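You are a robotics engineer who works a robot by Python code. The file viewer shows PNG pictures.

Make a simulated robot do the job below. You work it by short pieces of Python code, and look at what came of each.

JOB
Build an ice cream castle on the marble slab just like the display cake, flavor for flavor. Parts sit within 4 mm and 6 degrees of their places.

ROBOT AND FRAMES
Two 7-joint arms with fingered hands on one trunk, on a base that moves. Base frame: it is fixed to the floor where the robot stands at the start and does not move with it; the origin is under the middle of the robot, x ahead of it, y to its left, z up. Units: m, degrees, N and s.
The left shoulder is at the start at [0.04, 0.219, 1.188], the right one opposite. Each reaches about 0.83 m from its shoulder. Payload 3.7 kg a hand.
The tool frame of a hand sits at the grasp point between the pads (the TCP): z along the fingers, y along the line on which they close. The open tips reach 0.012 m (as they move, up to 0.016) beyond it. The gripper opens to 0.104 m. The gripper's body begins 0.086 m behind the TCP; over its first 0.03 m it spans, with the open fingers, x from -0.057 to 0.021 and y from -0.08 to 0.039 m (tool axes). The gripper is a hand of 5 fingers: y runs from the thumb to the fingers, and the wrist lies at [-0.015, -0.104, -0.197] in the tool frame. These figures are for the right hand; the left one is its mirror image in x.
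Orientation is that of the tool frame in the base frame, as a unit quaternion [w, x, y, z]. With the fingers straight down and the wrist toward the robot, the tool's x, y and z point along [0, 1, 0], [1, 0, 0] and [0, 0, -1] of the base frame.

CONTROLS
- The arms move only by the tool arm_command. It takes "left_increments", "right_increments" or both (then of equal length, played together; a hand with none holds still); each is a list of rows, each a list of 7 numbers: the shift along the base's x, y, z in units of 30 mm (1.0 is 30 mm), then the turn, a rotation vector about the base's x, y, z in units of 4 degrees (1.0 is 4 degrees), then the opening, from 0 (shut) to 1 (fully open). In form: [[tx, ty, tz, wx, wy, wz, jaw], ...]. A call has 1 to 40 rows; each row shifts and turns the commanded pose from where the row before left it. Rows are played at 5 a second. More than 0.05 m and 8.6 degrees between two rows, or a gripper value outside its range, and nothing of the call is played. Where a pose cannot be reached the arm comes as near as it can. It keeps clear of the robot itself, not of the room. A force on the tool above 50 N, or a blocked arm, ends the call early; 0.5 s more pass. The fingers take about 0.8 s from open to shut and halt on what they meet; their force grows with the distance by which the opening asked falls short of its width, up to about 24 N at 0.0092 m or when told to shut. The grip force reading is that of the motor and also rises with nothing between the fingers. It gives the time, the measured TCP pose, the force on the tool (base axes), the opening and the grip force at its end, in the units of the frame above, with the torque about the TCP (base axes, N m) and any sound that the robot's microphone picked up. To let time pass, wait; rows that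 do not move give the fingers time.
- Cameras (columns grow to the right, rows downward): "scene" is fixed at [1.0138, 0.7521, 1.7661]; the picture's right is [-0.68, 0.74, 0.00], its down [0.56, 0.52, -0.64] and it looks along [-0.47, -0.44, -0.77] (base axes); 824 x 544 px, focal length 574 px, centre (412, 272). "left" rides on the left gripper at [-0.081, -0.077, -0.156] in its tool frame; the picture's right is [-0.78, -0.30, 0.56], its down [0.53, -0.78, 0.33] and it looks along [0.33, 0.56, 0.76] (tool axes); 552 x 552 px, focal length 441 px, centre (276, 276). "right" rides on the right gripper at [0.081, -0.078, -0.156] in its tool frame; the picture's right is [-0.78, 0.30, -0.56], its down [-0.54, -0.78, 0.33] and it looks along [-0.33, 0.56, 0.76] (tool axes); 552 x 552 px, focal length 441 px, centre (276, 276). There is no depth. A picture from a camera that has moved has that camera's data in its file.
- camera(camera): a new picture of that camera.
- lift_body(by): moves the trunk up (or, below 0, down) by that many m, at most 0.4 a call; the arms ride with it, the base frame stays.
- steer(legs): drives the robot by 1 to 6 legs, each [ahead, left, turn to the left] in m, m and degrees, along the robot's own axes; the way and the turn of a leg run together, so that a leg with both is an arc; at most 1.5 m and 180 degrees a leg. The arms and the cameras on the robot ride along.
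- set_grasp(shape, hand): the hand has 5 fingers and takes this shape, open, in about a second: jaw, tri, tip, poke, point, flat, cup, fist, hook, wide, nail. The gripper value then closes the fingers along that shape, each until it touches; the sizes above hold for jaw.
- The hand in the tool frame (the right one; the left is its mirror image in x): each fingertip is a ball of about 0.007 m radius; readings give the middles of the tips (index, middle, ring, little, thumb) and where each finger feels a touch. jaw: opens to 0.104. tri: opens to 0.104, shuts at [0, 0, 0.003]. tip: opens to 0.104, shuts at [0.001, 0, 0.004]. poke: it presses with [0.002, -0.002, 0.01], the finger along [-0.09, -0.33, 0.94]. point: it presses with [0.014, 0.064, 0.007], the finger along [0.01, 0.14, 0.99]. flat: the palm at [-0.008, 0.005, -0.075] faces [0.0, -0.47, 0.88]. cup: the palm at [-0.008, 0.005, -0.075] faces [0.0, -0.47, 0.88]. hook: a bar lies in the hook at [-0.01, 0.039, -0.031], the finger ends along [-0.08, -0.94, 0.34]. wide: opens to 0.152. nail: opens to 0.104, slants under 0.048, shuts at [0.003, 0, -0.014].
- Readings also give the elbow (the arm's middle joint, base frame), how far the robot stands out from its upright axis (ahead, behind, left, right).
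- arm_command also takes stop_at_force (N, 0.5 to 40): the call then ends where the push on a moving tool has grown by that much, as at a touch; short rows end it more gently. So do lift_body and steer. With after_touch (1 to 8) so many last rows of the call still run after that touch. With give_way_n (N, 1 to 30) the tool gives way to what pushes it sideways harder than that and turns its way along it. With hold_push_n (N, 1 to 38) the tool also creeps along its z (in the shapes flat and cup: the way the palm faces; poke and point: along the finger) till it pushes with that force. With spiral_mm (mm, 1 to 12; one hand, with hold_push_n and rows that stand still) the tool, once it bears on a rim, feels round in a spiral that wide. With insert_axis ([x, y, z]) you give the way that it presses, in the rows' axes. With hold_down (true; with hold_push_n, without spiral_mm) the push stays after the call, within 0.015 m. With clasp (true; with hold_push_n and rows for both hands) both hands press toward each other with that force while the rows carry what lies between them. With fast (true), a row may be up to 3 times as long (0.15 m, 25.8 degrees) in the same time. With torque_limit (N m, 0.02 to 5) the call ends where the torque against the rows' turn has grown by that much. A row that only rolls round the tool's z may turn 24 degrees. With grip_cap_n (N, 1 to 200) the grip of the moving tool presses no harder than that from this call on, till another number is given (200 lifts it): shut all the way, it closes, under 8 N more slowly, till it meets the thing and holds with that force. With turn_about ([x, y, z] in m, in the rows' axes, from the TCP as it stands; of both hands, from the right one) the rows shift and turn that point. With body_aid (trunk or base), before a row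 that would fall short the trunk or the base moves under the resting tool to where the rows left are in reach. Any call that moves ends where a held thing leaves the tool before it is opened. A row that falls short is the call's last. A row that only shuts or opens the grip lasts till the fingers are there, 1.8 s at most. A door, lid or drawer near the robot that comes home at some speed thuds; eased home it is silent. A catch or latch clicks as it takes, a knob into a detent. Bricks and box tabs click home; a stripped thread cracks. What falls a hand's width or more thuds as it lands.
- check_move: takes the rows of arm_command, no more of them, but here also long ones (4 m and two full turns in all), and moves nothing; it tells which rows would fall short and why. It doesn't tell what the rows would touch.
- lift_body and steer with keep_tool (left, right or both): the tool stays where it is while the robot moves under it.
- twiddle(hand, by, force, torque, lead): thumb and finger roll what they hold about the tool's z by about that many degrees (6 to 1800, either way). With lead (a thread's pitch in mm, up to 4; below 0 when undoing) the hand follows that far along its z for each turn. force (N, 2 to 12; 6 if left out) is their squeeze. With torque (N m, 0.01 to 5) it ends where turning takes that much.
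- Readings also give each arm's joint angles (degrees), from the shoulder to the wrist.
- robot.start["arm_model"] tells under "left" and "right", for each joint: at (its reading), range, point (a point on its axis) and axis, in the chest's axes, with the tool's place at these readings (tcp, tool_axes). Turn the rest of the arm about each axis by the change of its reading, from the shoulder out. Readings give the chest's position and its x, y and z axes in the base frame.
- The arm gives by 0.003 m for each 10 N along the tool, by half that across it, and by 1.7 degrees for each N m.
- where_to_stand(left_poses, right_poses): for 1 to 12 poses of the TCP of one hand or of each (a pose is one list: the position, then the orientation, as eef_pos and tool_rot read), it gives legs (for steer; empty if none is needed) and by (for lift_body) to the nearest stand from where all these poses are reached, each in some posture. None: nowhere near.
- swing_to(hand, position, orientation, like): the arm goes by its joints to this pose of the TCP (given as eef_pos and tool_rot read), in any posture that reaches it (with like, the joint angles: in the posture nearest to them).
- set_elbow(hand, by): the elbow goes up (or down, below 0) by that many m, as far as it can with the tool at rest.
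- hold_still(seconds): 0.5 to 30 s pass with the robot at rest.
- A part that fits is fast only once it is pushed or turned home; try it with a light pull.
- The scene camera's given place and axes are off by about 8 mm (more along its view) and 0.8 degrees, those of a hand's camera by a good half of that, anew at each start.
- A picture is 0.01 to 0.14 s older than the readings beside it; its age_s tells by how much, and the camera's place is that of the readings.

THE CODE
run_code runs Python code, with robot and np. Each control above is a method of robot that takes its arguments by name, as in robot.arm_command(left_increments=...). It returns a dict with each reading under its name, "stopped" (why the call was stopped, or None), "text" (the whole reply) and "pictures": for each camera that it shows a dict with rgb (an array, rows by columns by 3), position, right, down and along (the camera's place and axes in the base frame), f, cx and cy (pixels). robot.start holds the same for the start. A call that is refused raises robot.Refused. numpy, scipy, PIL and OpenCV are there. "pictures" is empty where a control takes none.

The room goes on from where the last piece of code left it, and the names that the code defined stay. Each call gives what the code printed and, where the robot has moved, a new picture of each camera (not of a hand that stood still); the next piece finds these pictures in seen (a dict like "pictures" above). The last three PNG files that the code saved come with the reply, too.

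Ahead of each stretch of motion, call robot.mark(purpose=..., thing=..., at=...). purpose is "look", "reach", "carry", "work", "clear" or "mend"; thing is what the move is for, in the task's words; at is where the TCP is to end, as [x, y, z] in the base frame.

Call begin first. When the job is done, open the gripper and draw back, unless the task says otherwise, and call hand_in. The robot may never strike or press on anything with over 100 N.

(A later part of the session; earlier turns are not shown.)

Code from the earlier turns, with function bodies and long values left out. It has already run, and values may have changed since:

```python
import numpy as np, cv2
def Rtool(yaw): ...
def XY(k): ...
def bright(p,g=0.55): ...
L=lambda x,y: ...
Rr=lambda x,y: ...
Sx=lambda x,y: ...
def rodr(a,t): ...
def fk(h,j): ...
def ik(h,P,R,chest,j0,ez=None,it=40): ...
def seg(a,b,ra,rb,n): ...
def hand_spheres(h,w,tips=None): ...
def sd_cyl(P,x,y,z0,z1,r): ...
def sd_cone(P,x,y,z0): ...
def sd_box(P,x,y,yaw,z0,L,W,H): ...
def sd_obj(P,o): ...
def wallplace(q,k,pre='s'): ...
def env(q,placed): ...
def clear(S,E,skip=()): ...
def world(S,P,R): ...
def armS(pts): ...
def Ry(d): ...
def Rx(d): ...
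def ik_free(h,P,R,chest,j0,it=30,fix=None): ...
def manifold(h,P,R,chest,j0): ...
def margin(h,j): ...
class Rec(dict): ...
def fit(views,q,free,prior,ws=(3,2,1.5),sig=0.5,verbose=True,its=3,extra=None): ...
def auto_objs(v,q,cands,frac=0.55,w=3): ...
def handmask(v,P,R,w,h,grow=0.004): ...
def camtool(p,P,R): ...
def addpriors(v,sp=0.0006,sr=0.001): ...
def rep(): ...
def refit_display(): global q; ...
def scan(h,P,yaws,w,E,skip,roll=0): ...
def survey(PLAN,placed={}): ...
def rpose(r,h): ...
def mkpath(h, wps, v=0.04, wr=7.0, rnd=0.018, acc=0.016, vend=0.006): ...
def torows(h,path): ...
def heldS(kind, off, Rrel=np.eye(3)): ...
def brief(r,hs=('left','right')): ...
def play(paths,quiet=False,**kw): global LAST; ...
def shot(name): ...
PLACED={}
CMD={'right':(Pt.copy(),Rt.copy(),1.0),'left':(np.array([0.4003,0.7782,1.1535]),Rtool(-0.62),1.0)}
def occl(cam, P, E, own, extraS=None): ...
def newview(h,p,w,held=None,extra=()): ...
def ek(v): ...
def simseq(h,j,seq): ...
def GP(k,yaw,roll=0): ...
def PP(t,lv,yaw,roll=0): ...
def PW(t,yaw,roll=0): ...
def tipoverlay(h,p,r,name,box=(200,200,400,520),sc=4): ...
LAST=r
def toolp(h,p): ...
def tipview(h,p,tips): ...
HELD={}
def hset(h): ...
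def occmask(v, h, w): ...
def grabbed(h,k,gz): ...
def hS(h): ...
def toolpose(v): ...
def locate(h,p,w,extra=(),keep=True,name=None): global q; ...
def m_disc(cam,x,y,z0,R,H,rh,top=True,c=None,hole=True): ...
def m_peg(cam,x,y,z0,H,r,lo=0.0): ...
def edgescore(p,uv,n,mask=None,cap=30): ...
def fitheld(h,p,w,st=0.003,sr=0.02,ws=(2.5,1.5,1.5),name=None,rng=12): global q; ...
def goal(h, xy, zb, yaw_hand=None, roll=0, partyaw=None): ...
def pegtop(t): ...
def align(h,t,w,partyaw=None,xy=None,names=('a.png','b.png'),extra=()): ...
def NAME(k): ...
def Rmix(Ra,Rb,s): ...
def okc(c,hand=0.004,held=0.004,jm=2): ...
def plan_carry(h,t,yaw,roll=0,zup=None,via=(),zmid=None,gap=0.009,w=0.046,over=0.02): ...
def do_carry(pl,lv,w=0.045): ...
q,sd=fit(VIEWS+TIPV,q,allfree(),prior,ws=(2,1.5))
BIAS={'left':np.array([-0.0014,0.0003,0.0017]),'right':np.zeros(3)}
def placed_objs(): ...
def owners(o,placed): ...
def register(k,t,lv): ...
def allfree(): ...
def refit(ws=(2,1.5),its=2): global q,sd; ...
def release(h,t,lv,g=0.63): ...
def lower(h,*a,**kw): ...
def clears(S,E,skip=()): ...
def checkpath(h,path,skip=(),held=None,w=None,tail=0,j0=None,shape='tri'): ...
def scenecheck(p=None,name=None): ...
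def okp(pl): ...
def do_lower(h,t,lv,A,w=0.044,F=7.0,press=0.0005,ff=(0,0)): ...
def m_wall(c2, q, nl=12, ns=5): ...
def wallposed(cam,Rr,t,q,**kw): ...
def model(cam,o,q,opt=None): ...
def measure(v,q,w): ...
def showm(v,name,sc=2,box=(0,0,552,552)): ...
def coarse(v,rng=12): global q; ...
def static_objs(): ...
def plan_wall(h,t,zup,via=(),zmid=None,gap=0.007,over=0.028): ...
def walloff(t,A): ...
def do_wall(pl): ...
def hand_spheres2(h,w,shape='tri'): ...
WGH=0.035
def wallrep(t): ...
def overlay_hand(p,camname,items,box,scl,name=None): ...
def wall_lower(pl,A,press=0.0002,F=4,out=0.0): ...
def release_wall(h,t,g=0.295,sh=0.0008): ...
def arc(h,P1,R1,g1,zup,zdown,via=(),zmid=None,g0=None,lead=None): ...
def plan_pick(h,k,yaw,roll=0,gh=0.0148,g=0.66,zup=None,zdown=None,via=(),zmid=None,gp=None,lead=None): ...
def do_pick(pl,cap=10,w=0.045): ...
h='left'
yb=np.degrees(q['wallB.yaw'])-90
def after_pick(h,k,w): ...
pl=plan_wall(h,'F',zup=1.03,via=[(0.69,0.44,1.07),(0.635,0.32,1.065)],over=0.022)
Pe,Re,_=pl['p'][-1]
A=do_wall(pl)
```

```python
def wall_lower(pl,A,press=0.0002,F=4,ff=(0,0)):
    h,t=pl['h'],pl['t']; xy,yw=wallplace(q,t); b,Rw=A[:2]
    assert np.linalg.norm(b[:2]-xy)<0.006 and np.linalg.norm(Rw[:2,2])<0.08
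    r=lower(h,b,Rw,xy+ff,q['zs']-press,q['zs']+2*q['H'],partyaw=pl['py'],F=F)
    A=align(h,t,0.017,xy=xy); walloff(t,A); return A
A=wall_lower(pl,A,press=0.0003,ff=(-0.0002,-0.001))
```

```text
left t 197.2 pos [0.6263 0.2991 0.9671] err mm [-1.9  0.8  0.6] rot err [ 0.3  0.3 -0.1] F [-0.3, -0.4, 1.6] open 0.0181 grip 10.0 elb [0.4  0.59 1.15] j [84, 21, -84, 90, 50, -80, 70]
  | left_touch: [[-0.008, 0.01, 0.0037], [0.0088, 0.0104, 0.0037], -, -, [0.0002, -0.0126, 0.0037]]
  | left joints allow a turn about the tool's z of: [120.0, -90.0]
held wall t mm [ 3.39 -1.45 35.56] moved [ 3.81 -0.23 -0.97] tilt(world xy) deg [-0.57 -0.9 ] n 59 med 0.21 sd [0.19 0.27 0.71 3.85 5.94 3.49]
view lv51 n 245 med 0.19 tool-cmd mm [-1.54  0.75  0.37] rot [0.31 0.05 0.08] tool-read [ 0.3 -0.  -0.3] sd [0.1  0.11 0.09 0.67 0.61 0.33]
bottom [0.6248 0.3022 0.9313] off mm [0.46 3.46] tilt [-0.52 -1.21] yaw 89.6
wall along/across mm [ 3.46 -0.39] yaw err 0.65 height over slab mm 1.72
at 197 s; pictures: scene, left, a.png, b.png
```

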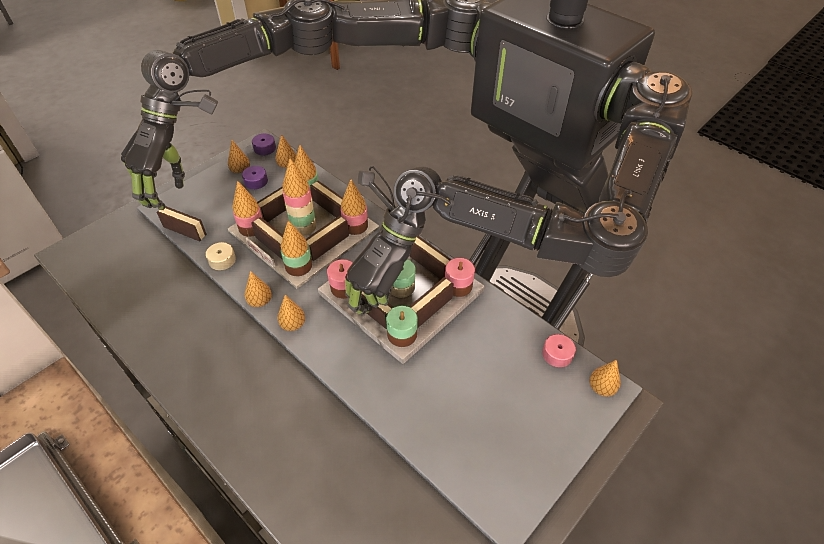

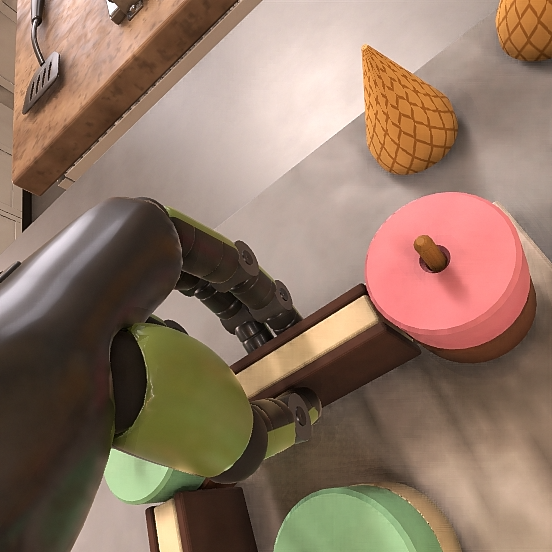

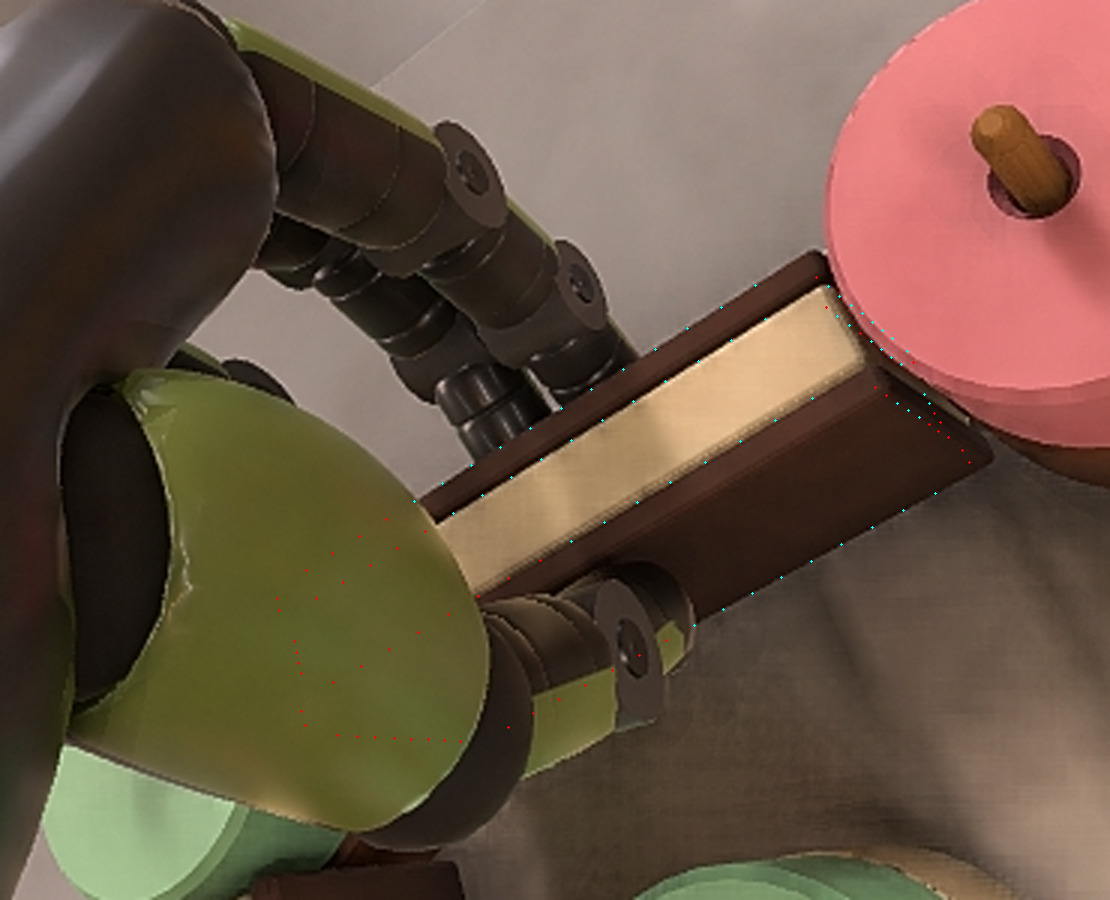

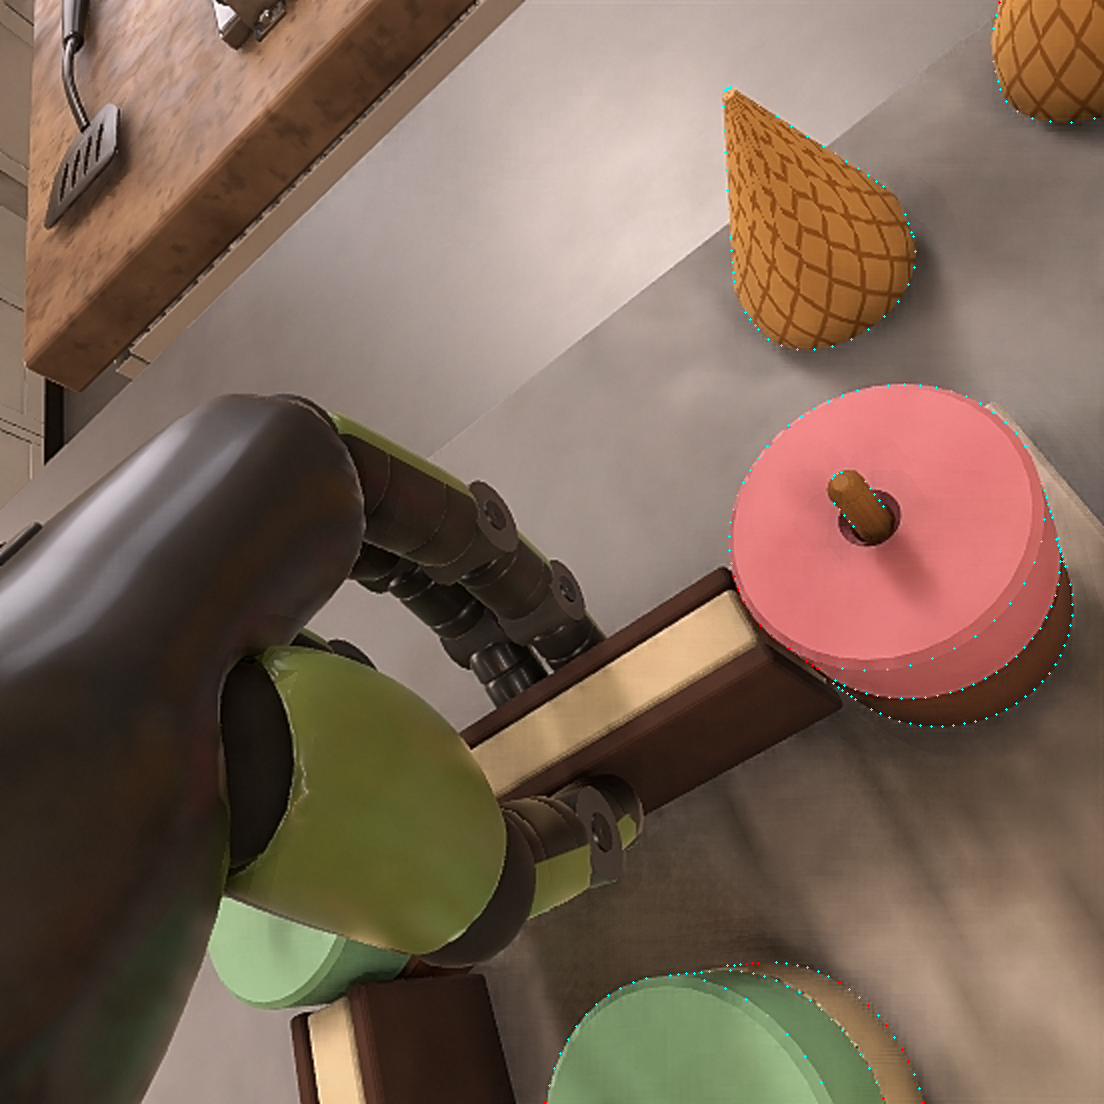

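```python
r=release_wall('left','F',g=0.30,sh=0.0)
vv,P,R=locate('left',shot('left'),0.03); refit((2,1.5)); [wallrep(t) for t in 'FNL']
BIAS['left']=np.array([-0.0012,0.0003,0.0003]); BIAS['right']=np.array([-0.0002,-0.0008,0.001])
GC=np.r_[XY('pinkC'),q['zt']+0.0185]
pL=arc('left',GC+[0.002,0,0.07],Rtool(-25),0.66,1.075,1.03,via=[(0.60,0.38,1.09),(0.52,0.50,1.06)]); cL_=checkpath('left',pL)
print(robot.check_move(left_increments=torows('left',pL))['text'].split('\n')[0])
yd=np.degrees(q['wallD.yaw'])-90
pl=plan_pick('right','wallD',yd,gh=WGH,g=0.42,zup=0,zdown=0,gp=(0,-0.0015,0.0037))
```

```text
left t 198.5 pos [0.627  0.2982 0.9673] err mm [-1.2 -0.1  0.8] rot err [ 0.4  0.4 -0.1] F [1.0, 0.1, -0.4] open 0.0312 grip 0.2 elb [0.4  0.58 1.15] j [83, 21, -84, 89, 50, -80, 70]
  | left_mean force: [-0.06, 0.03, 0.63]
  | right_mean force: [0.12, -0.11, -0.1]
  | left joints allow a turn about the tool's z of: [120.0, -90.0]
view lv52 n 280 med 0.22 tool-cmd mm [-1.36  0.38 -0.81] rot [0.37 0.11 0.07] tool-read [-0.2  0.5 -1.6] sd [0.1  0.11 0.08 0.64 0.6  0.33]
fit n 16125 med px 0.157
slab [ 0.5493  0.3001  0.9294 -0.0185  0.0751  0.9117] took 14.3
wall F along/across mm [-0.2  -0.86] yaw -0.0
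wall N along/across mm [-0.26  0.11] yaw -1.03
wall L along/across mm [ 2.3  -0.48] yaw -0.52
check left 15 rows; hand: wallB 1@0,mintA 5@0,pegC 18@0; arm: pegC 85@0; other: right 258@1; jmargin 21 elbow [0.13 0.8  1.18] j [76, 87, -73, 123, 83, -57, 13]
every row is in reach
check right 4 rows; hand: dcFR 60@3,vanB 77@3,dboard 78@3; arm: dcNR 125@3; other: left 257@2; jmargin 34 elbow [ 0.35 -0.14  1.18] j [89, 40, -99, 36, 114, -50, -28]
own part clr 8.2 | every row is in reach
at 199 s; pictures: scene, left
```

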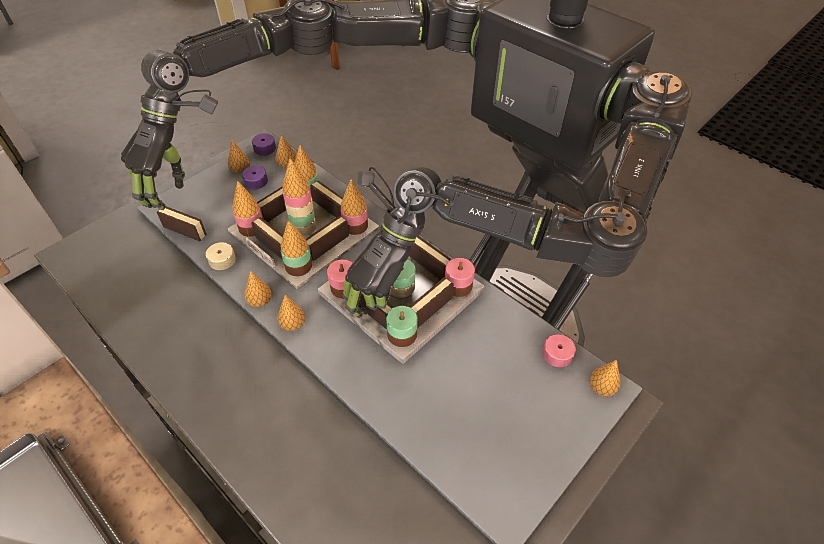

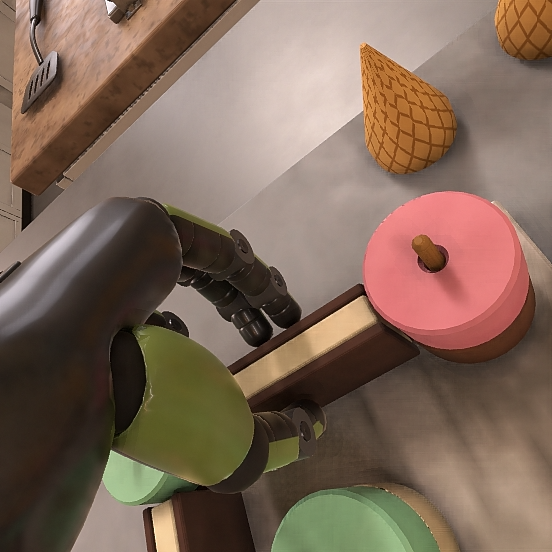

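```python
assert okp(pl)
robot.mark(purpose='reach',thing='ice cream sandwich wall (right hand); the left hand leaves the far wall and waits over the strawberry scoop',at=[*map(float,pl['G'])])
pR=pl['p']; n=len(pL); pR=[CMD['right']]*max(0,n-len(pR)-1)+pR+[(pR[-1][0],pR[-1][1],0.0)]
r=play({'left':pL,'right':pR},grip_cap_n=10)
if r['right_finger_force']<7: r=play({'right':[CMD['right']]})
v=after_pick('right','wallD',0.017)
h='right'
pl=plan_wall(h,'R',zup=1.03,via=[(0.715,-0.05,1.125),(0.66,0.15,1.125),(0.565,0.222,1.10)],over=0.035)
Pe,Re,_=pl['p'][-1]; Pb=Pe+BIAS[h]-[0,0,0.059]
for w_ in(0.017,0.030): print('at the bottom',sorted((round(1000*d),k) for k,d in clears(world(hand_spheres2(h,w_),Pb,Re),env(q,PLACED)).items())[:6])
j=np.array(LAST['right_joint angles']); ch=np.array(LAST['chest position'])
for Pp,Rr_,_ in pl['p']+[(Pb,Re,0)]: j,e,pts=ik_free(h,Pp,Rr_,ch,j,15)
print('arm at the bottom',clear(armS(pts),env(q,PLACED)),pts[3],j)
```

```text
left t 202.8 pos [0.4639 0.5899 1.0002] err mm [-3.  -1.7 -0. ] rot err [0.2 0.1 0.1] F [0.2, 0.0, 0.1] open 0.0686 grip 0.1 elb [0.13 0.81 1.19] j [73, 88, -71, 125, 82, -57, 15]
right t 202.8 pos [ 0.7335 -0.1361  0.9498] err mm [-1.8 -0.2  0.4] rot err [-0.3  0.   0.2] F [-0.1, 0.5, -0.2] open 0.0184 grip 10.6 elb [ 0.35 -0.13  1.18] j [88, 38, -96, 32, 113, -51, -31]
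  | right_touch: [[0.0085, 0.009, 0.0037], [-0.0098, 0.0107, 0.0036], -, -, [-0.0002, -0.014, 0.0031]]
  | left joints allow a turn about the tool's z of: [190.0, -140.0]
  | right joints allow a turn about the tool's z of: [90.0, -10.0]
view rv53 n 75 med 0.14 tool-cmd mm [ 0.5  -0.74  0.23] rot [-0.29  0.16  0.03] tool-read [ 2.3 -0.6 -0.1] sd [0.27 0.27 0.28 1.3  1.33 1.46]
held wall t mm [ 0.13 -2.3  38.91] moved [-0.17 -0.28  0.97] tilt(world xy) deg [ 0.26 -0.46] n 71 med 0.12 sd [0.14 0.27 0.73 4.17 3.58 2.54]
bottom world [ 0.7334 -0.1374  0.9108] was [ 0.7336 -0.1372] 0.9117
check right 18 rows; hand: pegC 21@17,mintA 45@17,pinkA 52@17; arm: dcC 95@17; held: mintC 10@17,pinkA 10@17; other: left 272@17; jmargin 32 elbow [ 0.37 -0.1   1.21] j [95, 33, -92, 87, 117, -61, -39]
every row is in reach
at the bottom [(2, 'mintA'), (17, 'pegC'), (20, 'vanA'), (21, 'pinkA'), (27, 'pegFR'), (27, 'slab')]
at the bottom [(-2, 'mintA'), (15, 'pegC'), (17, 'vanA'), (21, 'pinkA'), (27, 'pegFR'), (27, 'slab')]
arm at the bottom (np.float64(0.05003808040843726), 'dcC') [ 0.3704 -0.1036  1.1859] [ 89.8522  33.0958 -94.0566  87.3857 113.3946 -55.8742 -41.7993]
at 203 s; pictures: scene, right, left, a.png
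```

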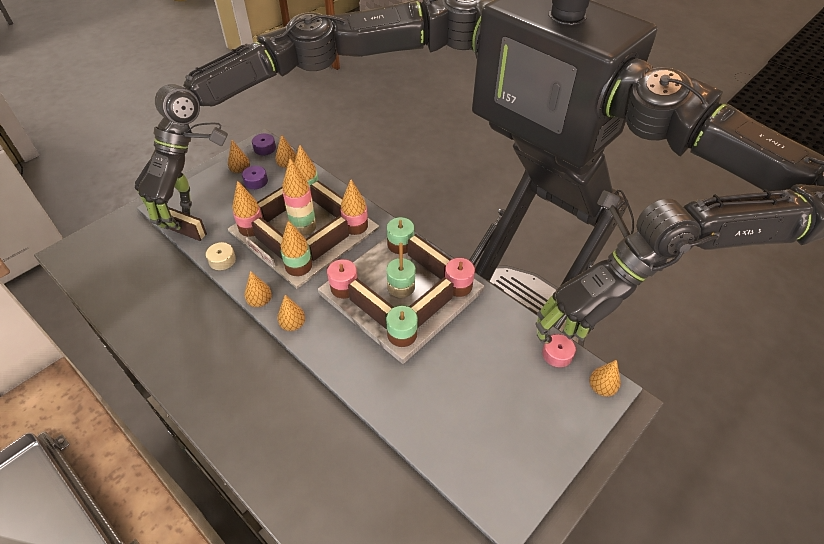

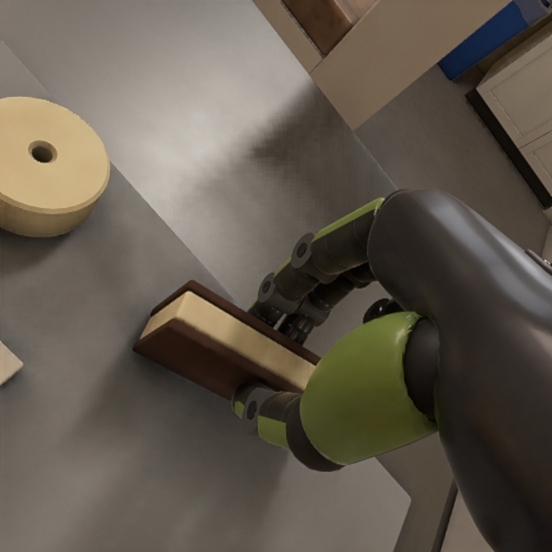

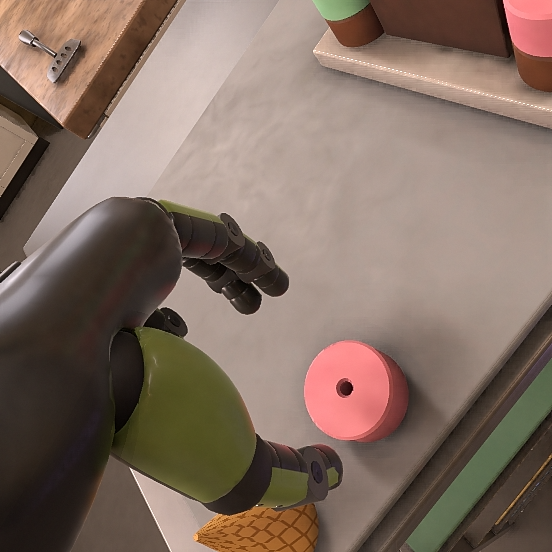

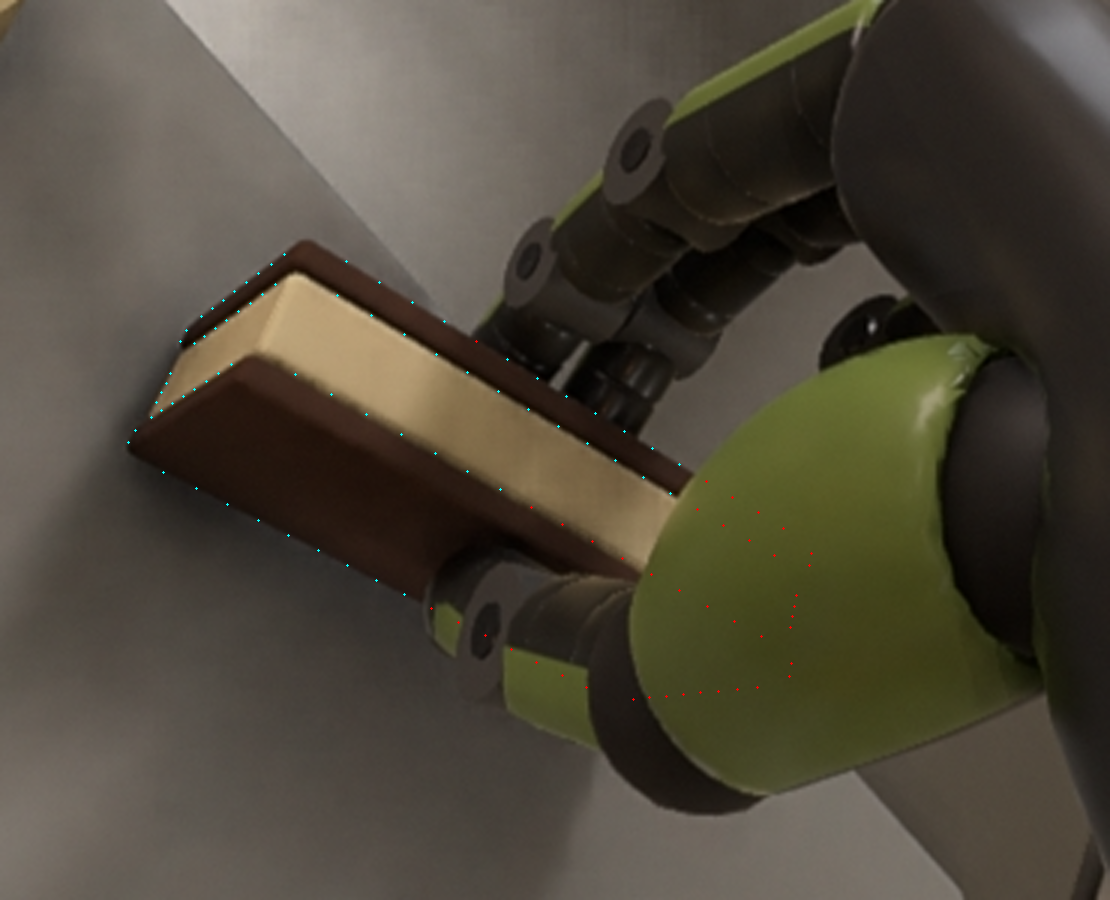

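```python
assert okc(pl['c'],hand=0.015,held=0.008) and pl['reach']
A=do_wall(pl)
```

```text
right t 207.6 pos [0.5465 0.2282 1.028 ] err mm [-1.1  0.2  1.2] rot err [-0.2 -0.3  0. ] F [-0.5, 0.5, -1.1] open 0.0168 grip 9.9 elb [ 0.37 -0.1   1.22] j [96, 33, -92, 87, 117, -61, -40]
  | right_touch: [[0.0079, 0.0097, 0.004], [-0.0091, 0.0104, 0.0052], -, -, [0.0, -0.0129, 0.0033]]
  | right joints allow a turn about the tool's z of: [210.0, -120.0]
held wall t mm [-0.48 -2.54 37.05] moved [-0.61 -0.23 -1.87] tilt(world xy) deg [-1.24 -0.09] n 68 med 0.13 sd [0.14 0.26 0.7  3.85 3.7  2.59]
view rv54 n 451 med 0.21 tool-cmd mm [-0.78  1.42 -0.13] rot [-0.24 -0.24 -0.09] tool-read [ 0.3  1.2 -1.4] sd [0.13 0.1  0.14 0.5  0.56 0.25]
bottom [0.5477 0.2267 0.9896] off mm [-0.19  1.77] tilt [-1.48  0.16] yaw 178.56
wall along/across mm [-0.22  1.77] yaw err -0.38 height over slab mm 60.18
at 208 s; pictures: scene, right, a.png, b.png
```

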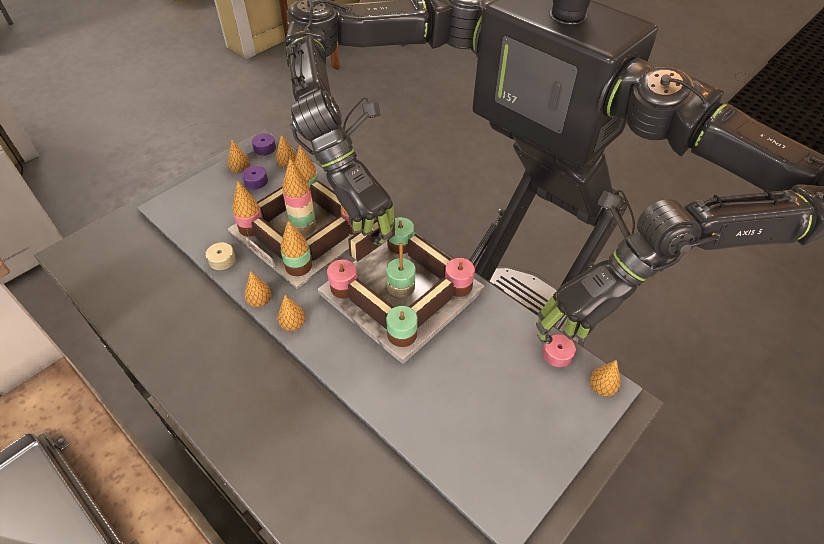

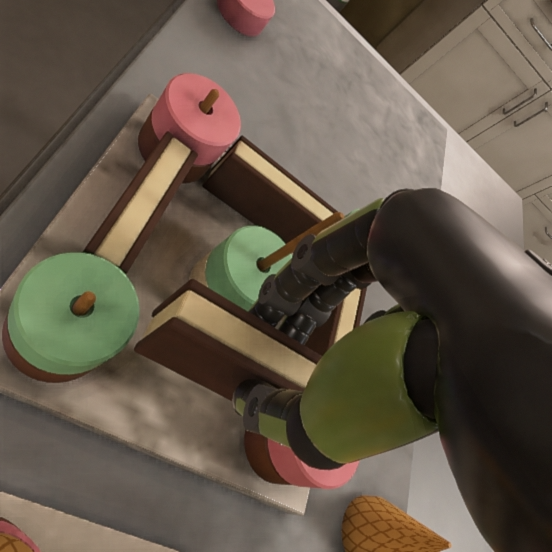

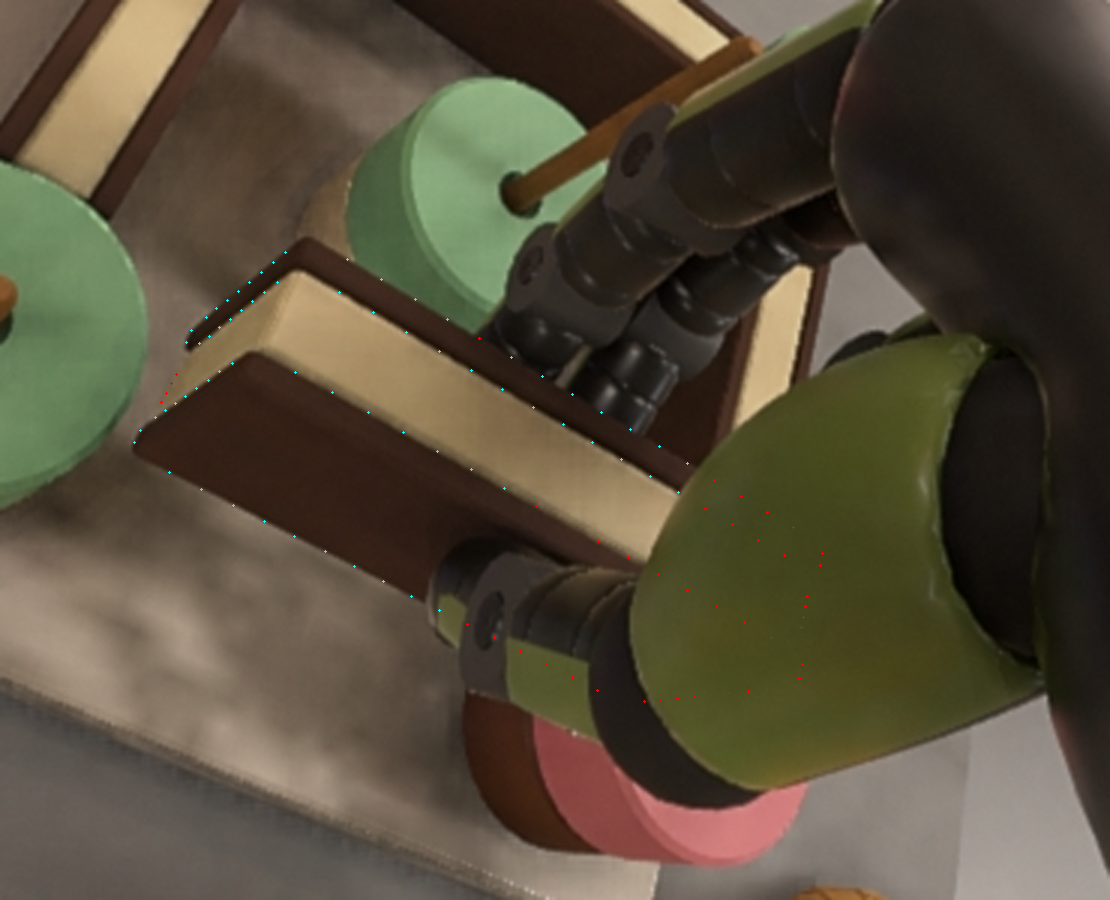

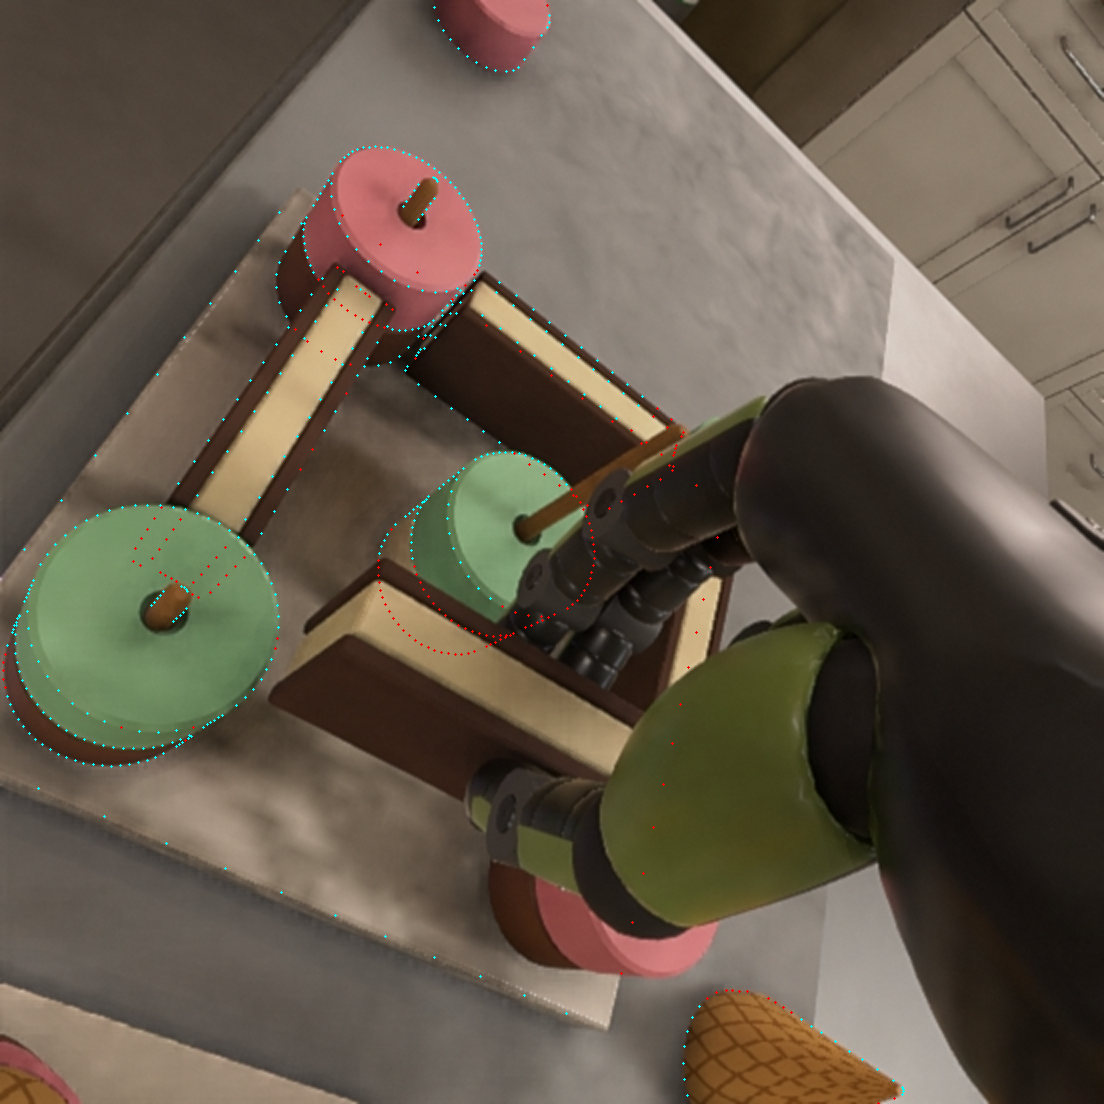

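```python
Hprev=dict(HELD[h])
A=wall_lower(pl,A,press=0.0,ff=(0.0002,-0.0014))
P,R=A[2],A[3]; print('with earlier in-hand pose',(P+R@Hprev['t'])[:2]-wallplace(q,'R')[0])
```

```text
right t 210.9 pos [0.5488 0.2243 0.9666] err mm [-0.1 -0.4 -0. ] rot err [-0.  -0.4  0.1] F [1.1, 0.0, 0.3] open 0.0168 grip 10.4 elb [ 0.37 -0.1   1.18] j [89, 32, -94, 86, 115, -57, -44]
  | right_touch: [[0.0076, 0.0096, 0.0043], [-0.009, 0.0096, 0.0036], -, -, [0.0002, -0.0134, 0.0032]]
  | right joints allow a turn about the tool's z of: [210.0, -120.0]
held wall t mm [-0.49 -2.62 36.65] moved [-0.01 -0.08 -0.39] tilt(world xy) deg [ 0.22 -0.44] n 58 med 0.09 sd [0.18 0.25 0.68 3.81 4.57 2.85]
view rv55 n 430 med 0.18 tool-cmd mm [-0.51  0.46  0.57] rot [-0.03 -0.43  0.  ] tool-read [-0.4  0.8  0.6] sd [0.1  0.07 0.11 0.47 0.53 0.26]
bottom [0.5485 0.2227 0.9305] off mm [ 0.6 -2.3] tilt [-0.21 -0.4 ] yaw 178.84
wall along/across mm [ 0.65 -2.29] yaw err -0.1 height over slab mm 1.08
with earlier in-hand pose [ 0.0006 -0.0022]
at 211 s; pictures: scene, right, a.png, b.png
```

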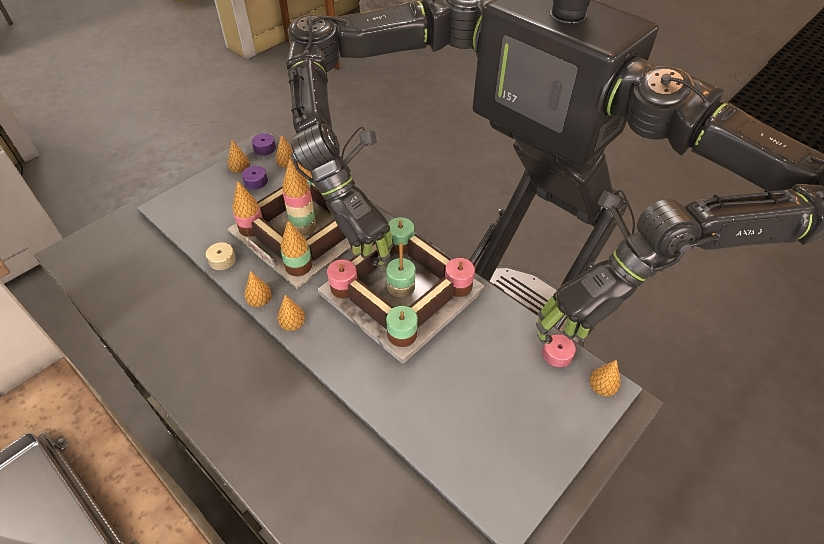

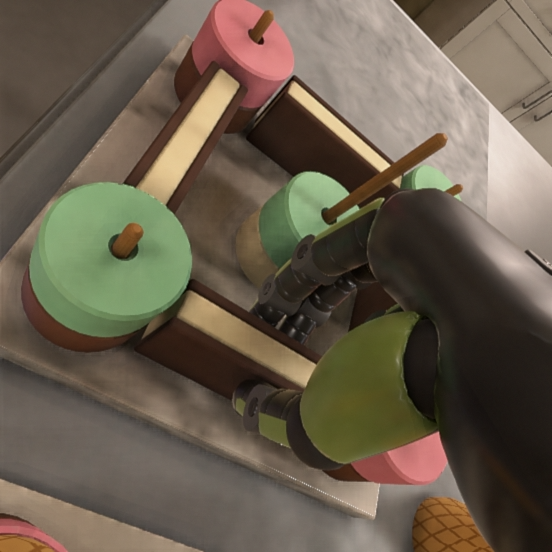

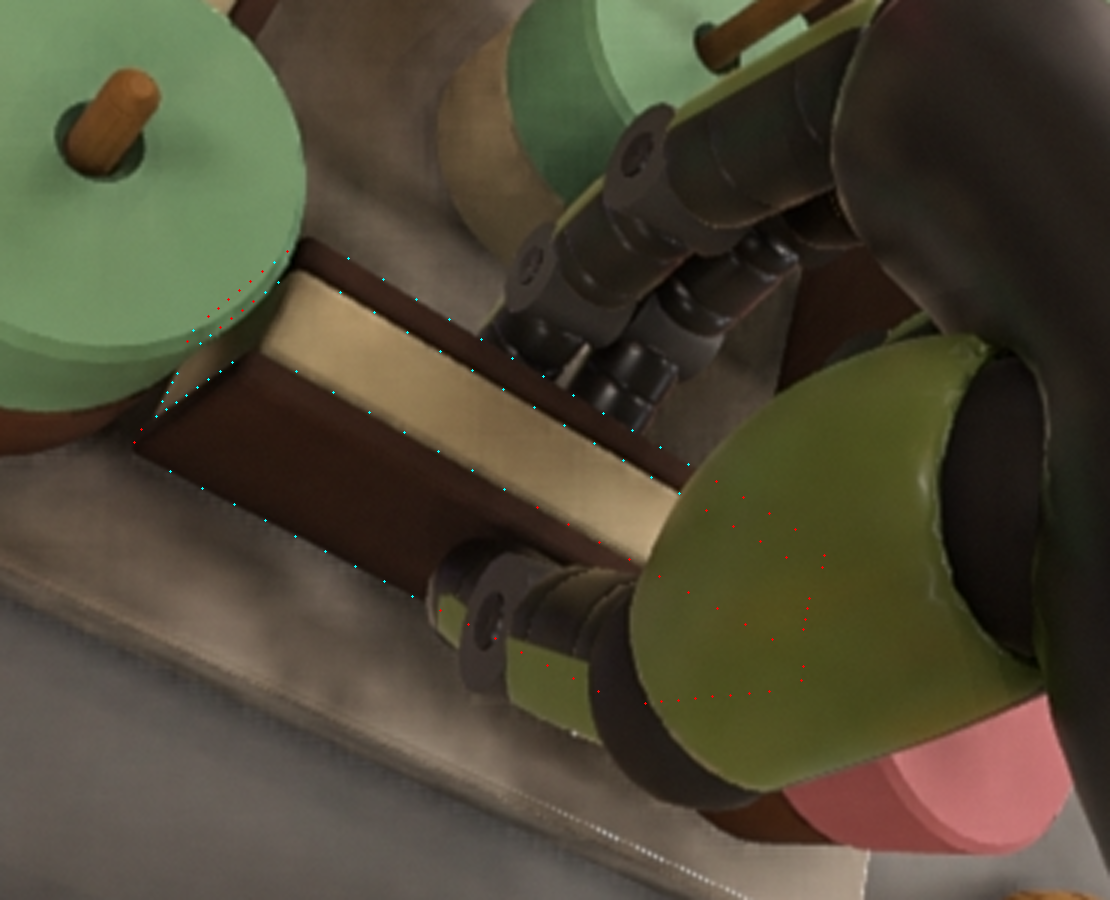

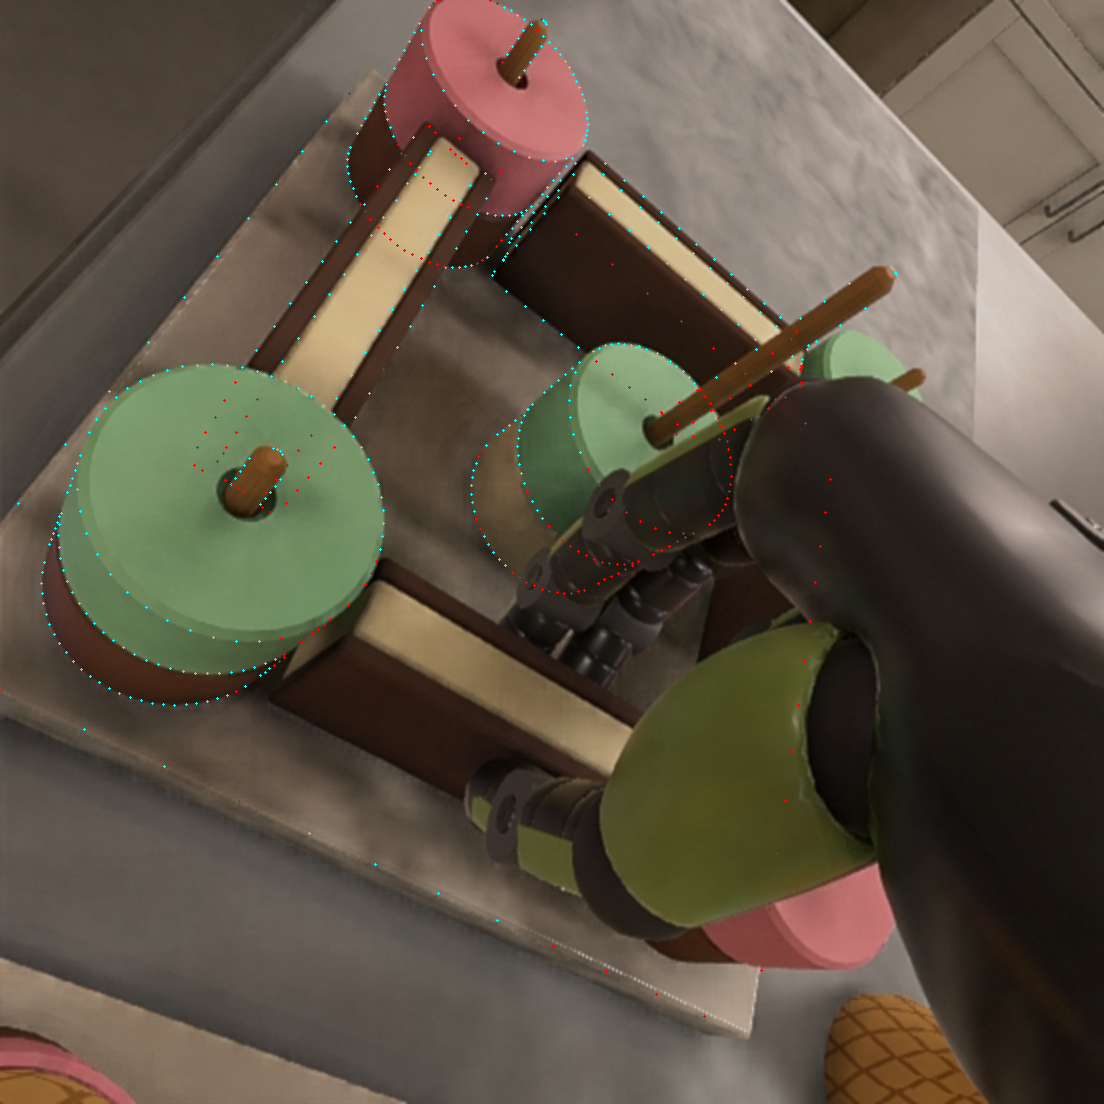

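```python
P,R,g=CMD[h]; P1=P+[0,0.0013,-0.0005]
r=play({h:[(P1,R,0.0),(P1,R,0.0)]},stop_at_force=4)
r=release_wall(h,'R',g=0.295,sh=0.0)
q['WR.y']-=0.001
vv,P,R=locate(h,shot(h),0.03,name='b.png'); refit((3,2,1.5)); [wallrep(t) for t in 'RFNL']
E=env(q,PLACED); G=np.r_[XY('vanB'),q['zt']+0.0185]
for yaw in(-70,-60,-50,-40,30,40,50,60):
    j,e,pts=ik_free(h,G,Rtool(yaw),np.array(LAST['chest position']),np.array(LAST['right_joint angles']),40)
    print(yaw,sorted((round(1000*d),k) for k,d in clears(world(hand_spheres2(h,0.066),G-Rtool(yaw)@[0.001,-0.001,0],Rtool(yaw)),E,('vanB',)).items())[:3],round(e,1),np.round(j),round(1000*clear(armS(pts),E)[0]))
```

```text
right t 211.5 pos [0.5489 0.2257 0.9662] err mm [-0.  -0.3  0.1] rot err [-0.  -0.5  0.1] F [0.5, -1.8, 3.4] open 0.0168 grip 10.0 elb [ 0.37 -0.1   1.18] j [89, 32, -94, 86, 115, -57, -44]
  | right_touch: [[0.0081, 0.01, 0.004], [-0.0091, 0.0095, 0.0038], -, -, [-0.001, -0.0131, 0.0024]]
  | right joints allow a turn about the tool's z of: [210.0, -120.0]
right t 212.8 pos [0.5482 0.2255 0.9651] err mm [-0.7 -0.5 -1. ] rot err [-0.  -0.4  0.2] F [0.3, -0.1, -0.8] open 0.0312 grip 0.1 elb [ 0.37 -0.1   1.18] j [89, 32, -94, 86, 115, -57, -44]
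  | left_mean force: [0.14, 0.0, 0.35]
  | right_mean force: [0.45, -0.33, 0.94]
  | right joints allow a turn about the tool's z of: [210.0, -120.0]
view rv56 n 465 med 0.21 tool-cmd mm [-1.05  0.6  -0.09] rot [-0.04 -0.39  0.02] tool-read [-0.3  1.1  0.9] sd [0.1  0.06 0.08 0.39 0.54 0.25]
fit n 17585 med px 0.16
slab [ 0.5496  0.2998  0.9287 -0.0186  0.0751  0.911 ] took 20.6
wall R along/across mm [ 0.66 -1.81] yaw 0.2
wall F along/across mm [-0.15 -0.88] yaw 0.02
wall N along/across mm [1.42 0.03] yaw -0.9
wall L along/across mm [ 2.25 -0.47] yaw -0.53
-70 [(18, 'dFR'), (20, 'dcFR'), (30, 'sign')] 0.1 [  89.   15. -106.   38.   65.  -82.   98.] 10
-60 [(20, 'dFR'), (23, 'dcFR'), (23, 'sign')] 0.0 [  90.   20. -108.   48.   64.  -77.   94.] 9
-50 [(17, 'sign'), (22, 'dboard'), (25, 'dFR')] 0.0 [  92.   25. -109.   54.   64.  -72.   89.] 11
-40 [(11, 'sign'), (17, 'dboard'), (25, 'dcFR')] 0.0 [  93.   28. -111.   59.   64.  -65.   82.] 12
30 [(9, 'dFR'), (11, 'dcFR'), (15, 'dboard')] 0.0 [ 87.  37. -98.  49. 110. -46. -25.] 51
40 [(14, 'dFR'), (15, 'dcFR'), (19, 'dboard')] 0.0 [ 85.  33. -93.  39. 117. -53. -44.] 59
50 [(20, 'dFR'), (22, 'dcFR'), (24, 'dboard')] 0.0 [ 83.  27. -90.  24. 122. -63. -62.] 64
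60 [(28, 'dFR'), (30, 'dboard'), (30, 'dcFR')] 164.5 [ 83.  26. -88.  20. 125. -71. -74.] 11
at 213 s; pictures: scene, right, b.png
```

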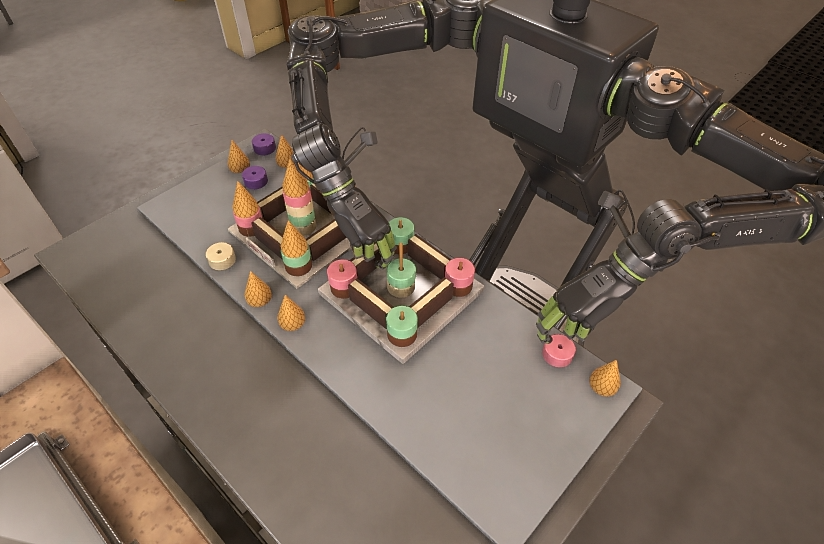

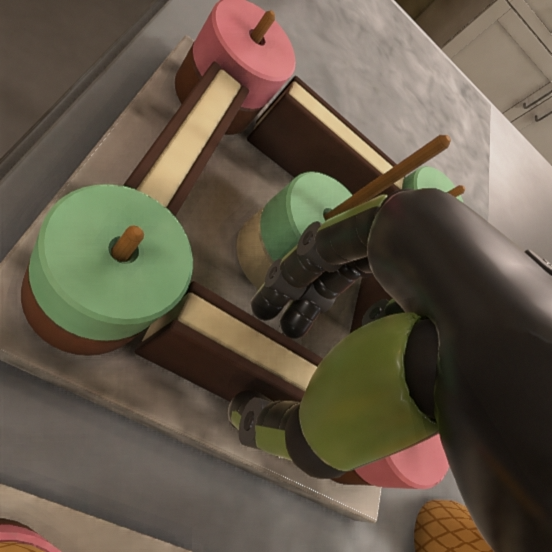

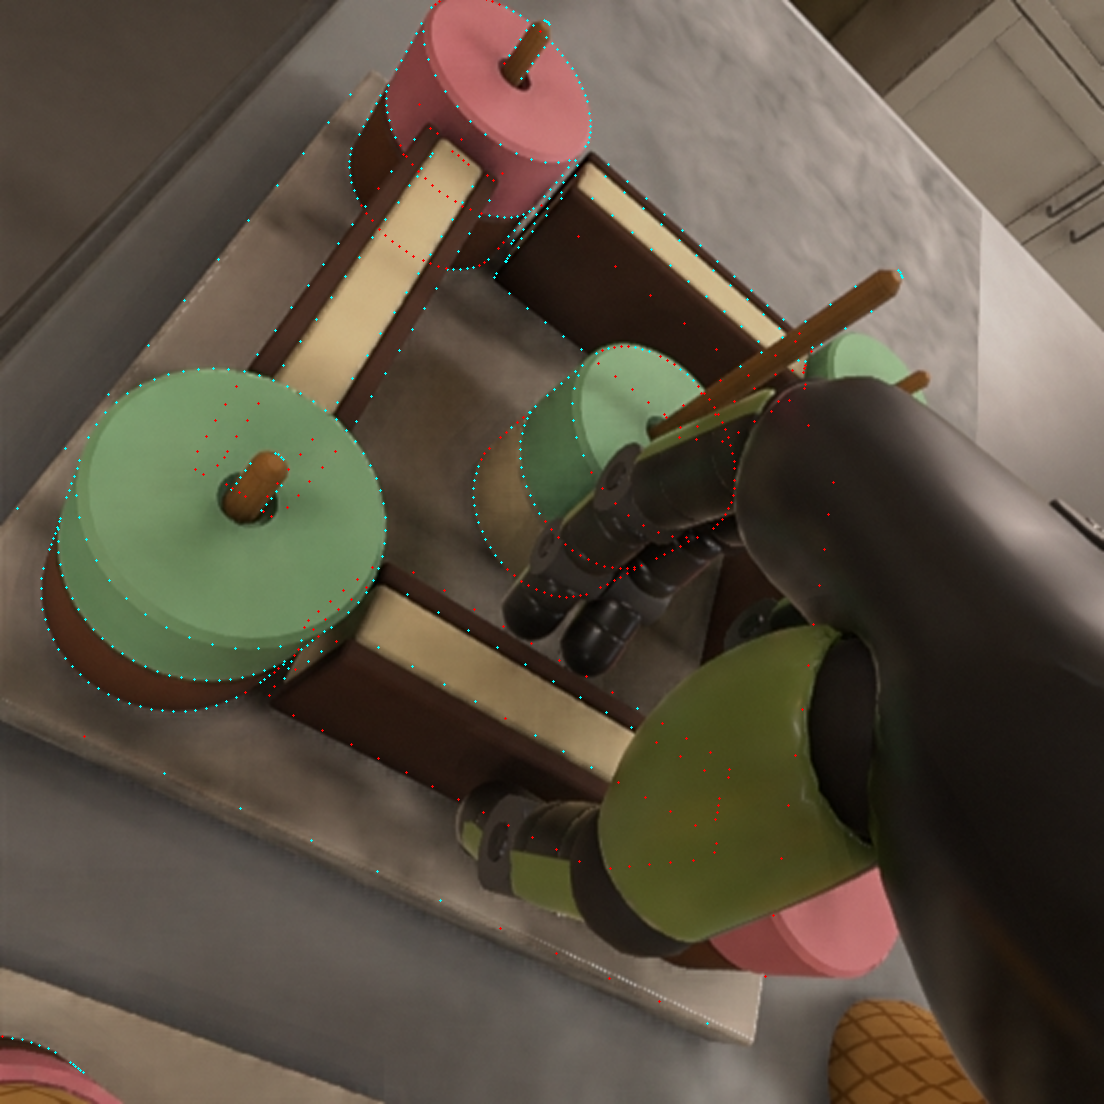

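```python
BIAS[h]=np.array([-0.0003,-0.0005,0.0])
pl=plan_pick(h,'vanB',40,g=0.64,zup=1.07,via=[(0.62,0.19,1.11),(0.715,0.05,1.095)],zdown=1.05,lead=np.array([0,-0.002,0.012]))
b=pl['c'][0]; assert pl['reach'] and pl['own']>0.002 and b['arm'][0]>0.03 and b['hand'][2]==0
print(sorted((round(1000*d),k) for k,d in clears(np.vstack([world(hand_spheres2(h,g*0.103),P+BIAS[h],R) for P,R,g in pl['p'][2:]]),env(q,PLACED),('vanB',)).items())[:5])
```

```text
check right 17 rows; hand: mintA 1@0,wallD 2@0,dFR 14@16; arm: dcC 55@0; other: left 273@0; jmargin 36 elbow [ 0.37 -0.1   1.16] j [84, 33, -93, 38, 117, -54, -44]
own part clr 5.3 | every row is in reach
[(14, 'dFR'), (16, 'dcFR'), (19, 'dboard'), (26, 'pegC'), (33, 'dcC')]
at 213 s; pictures: scene
```

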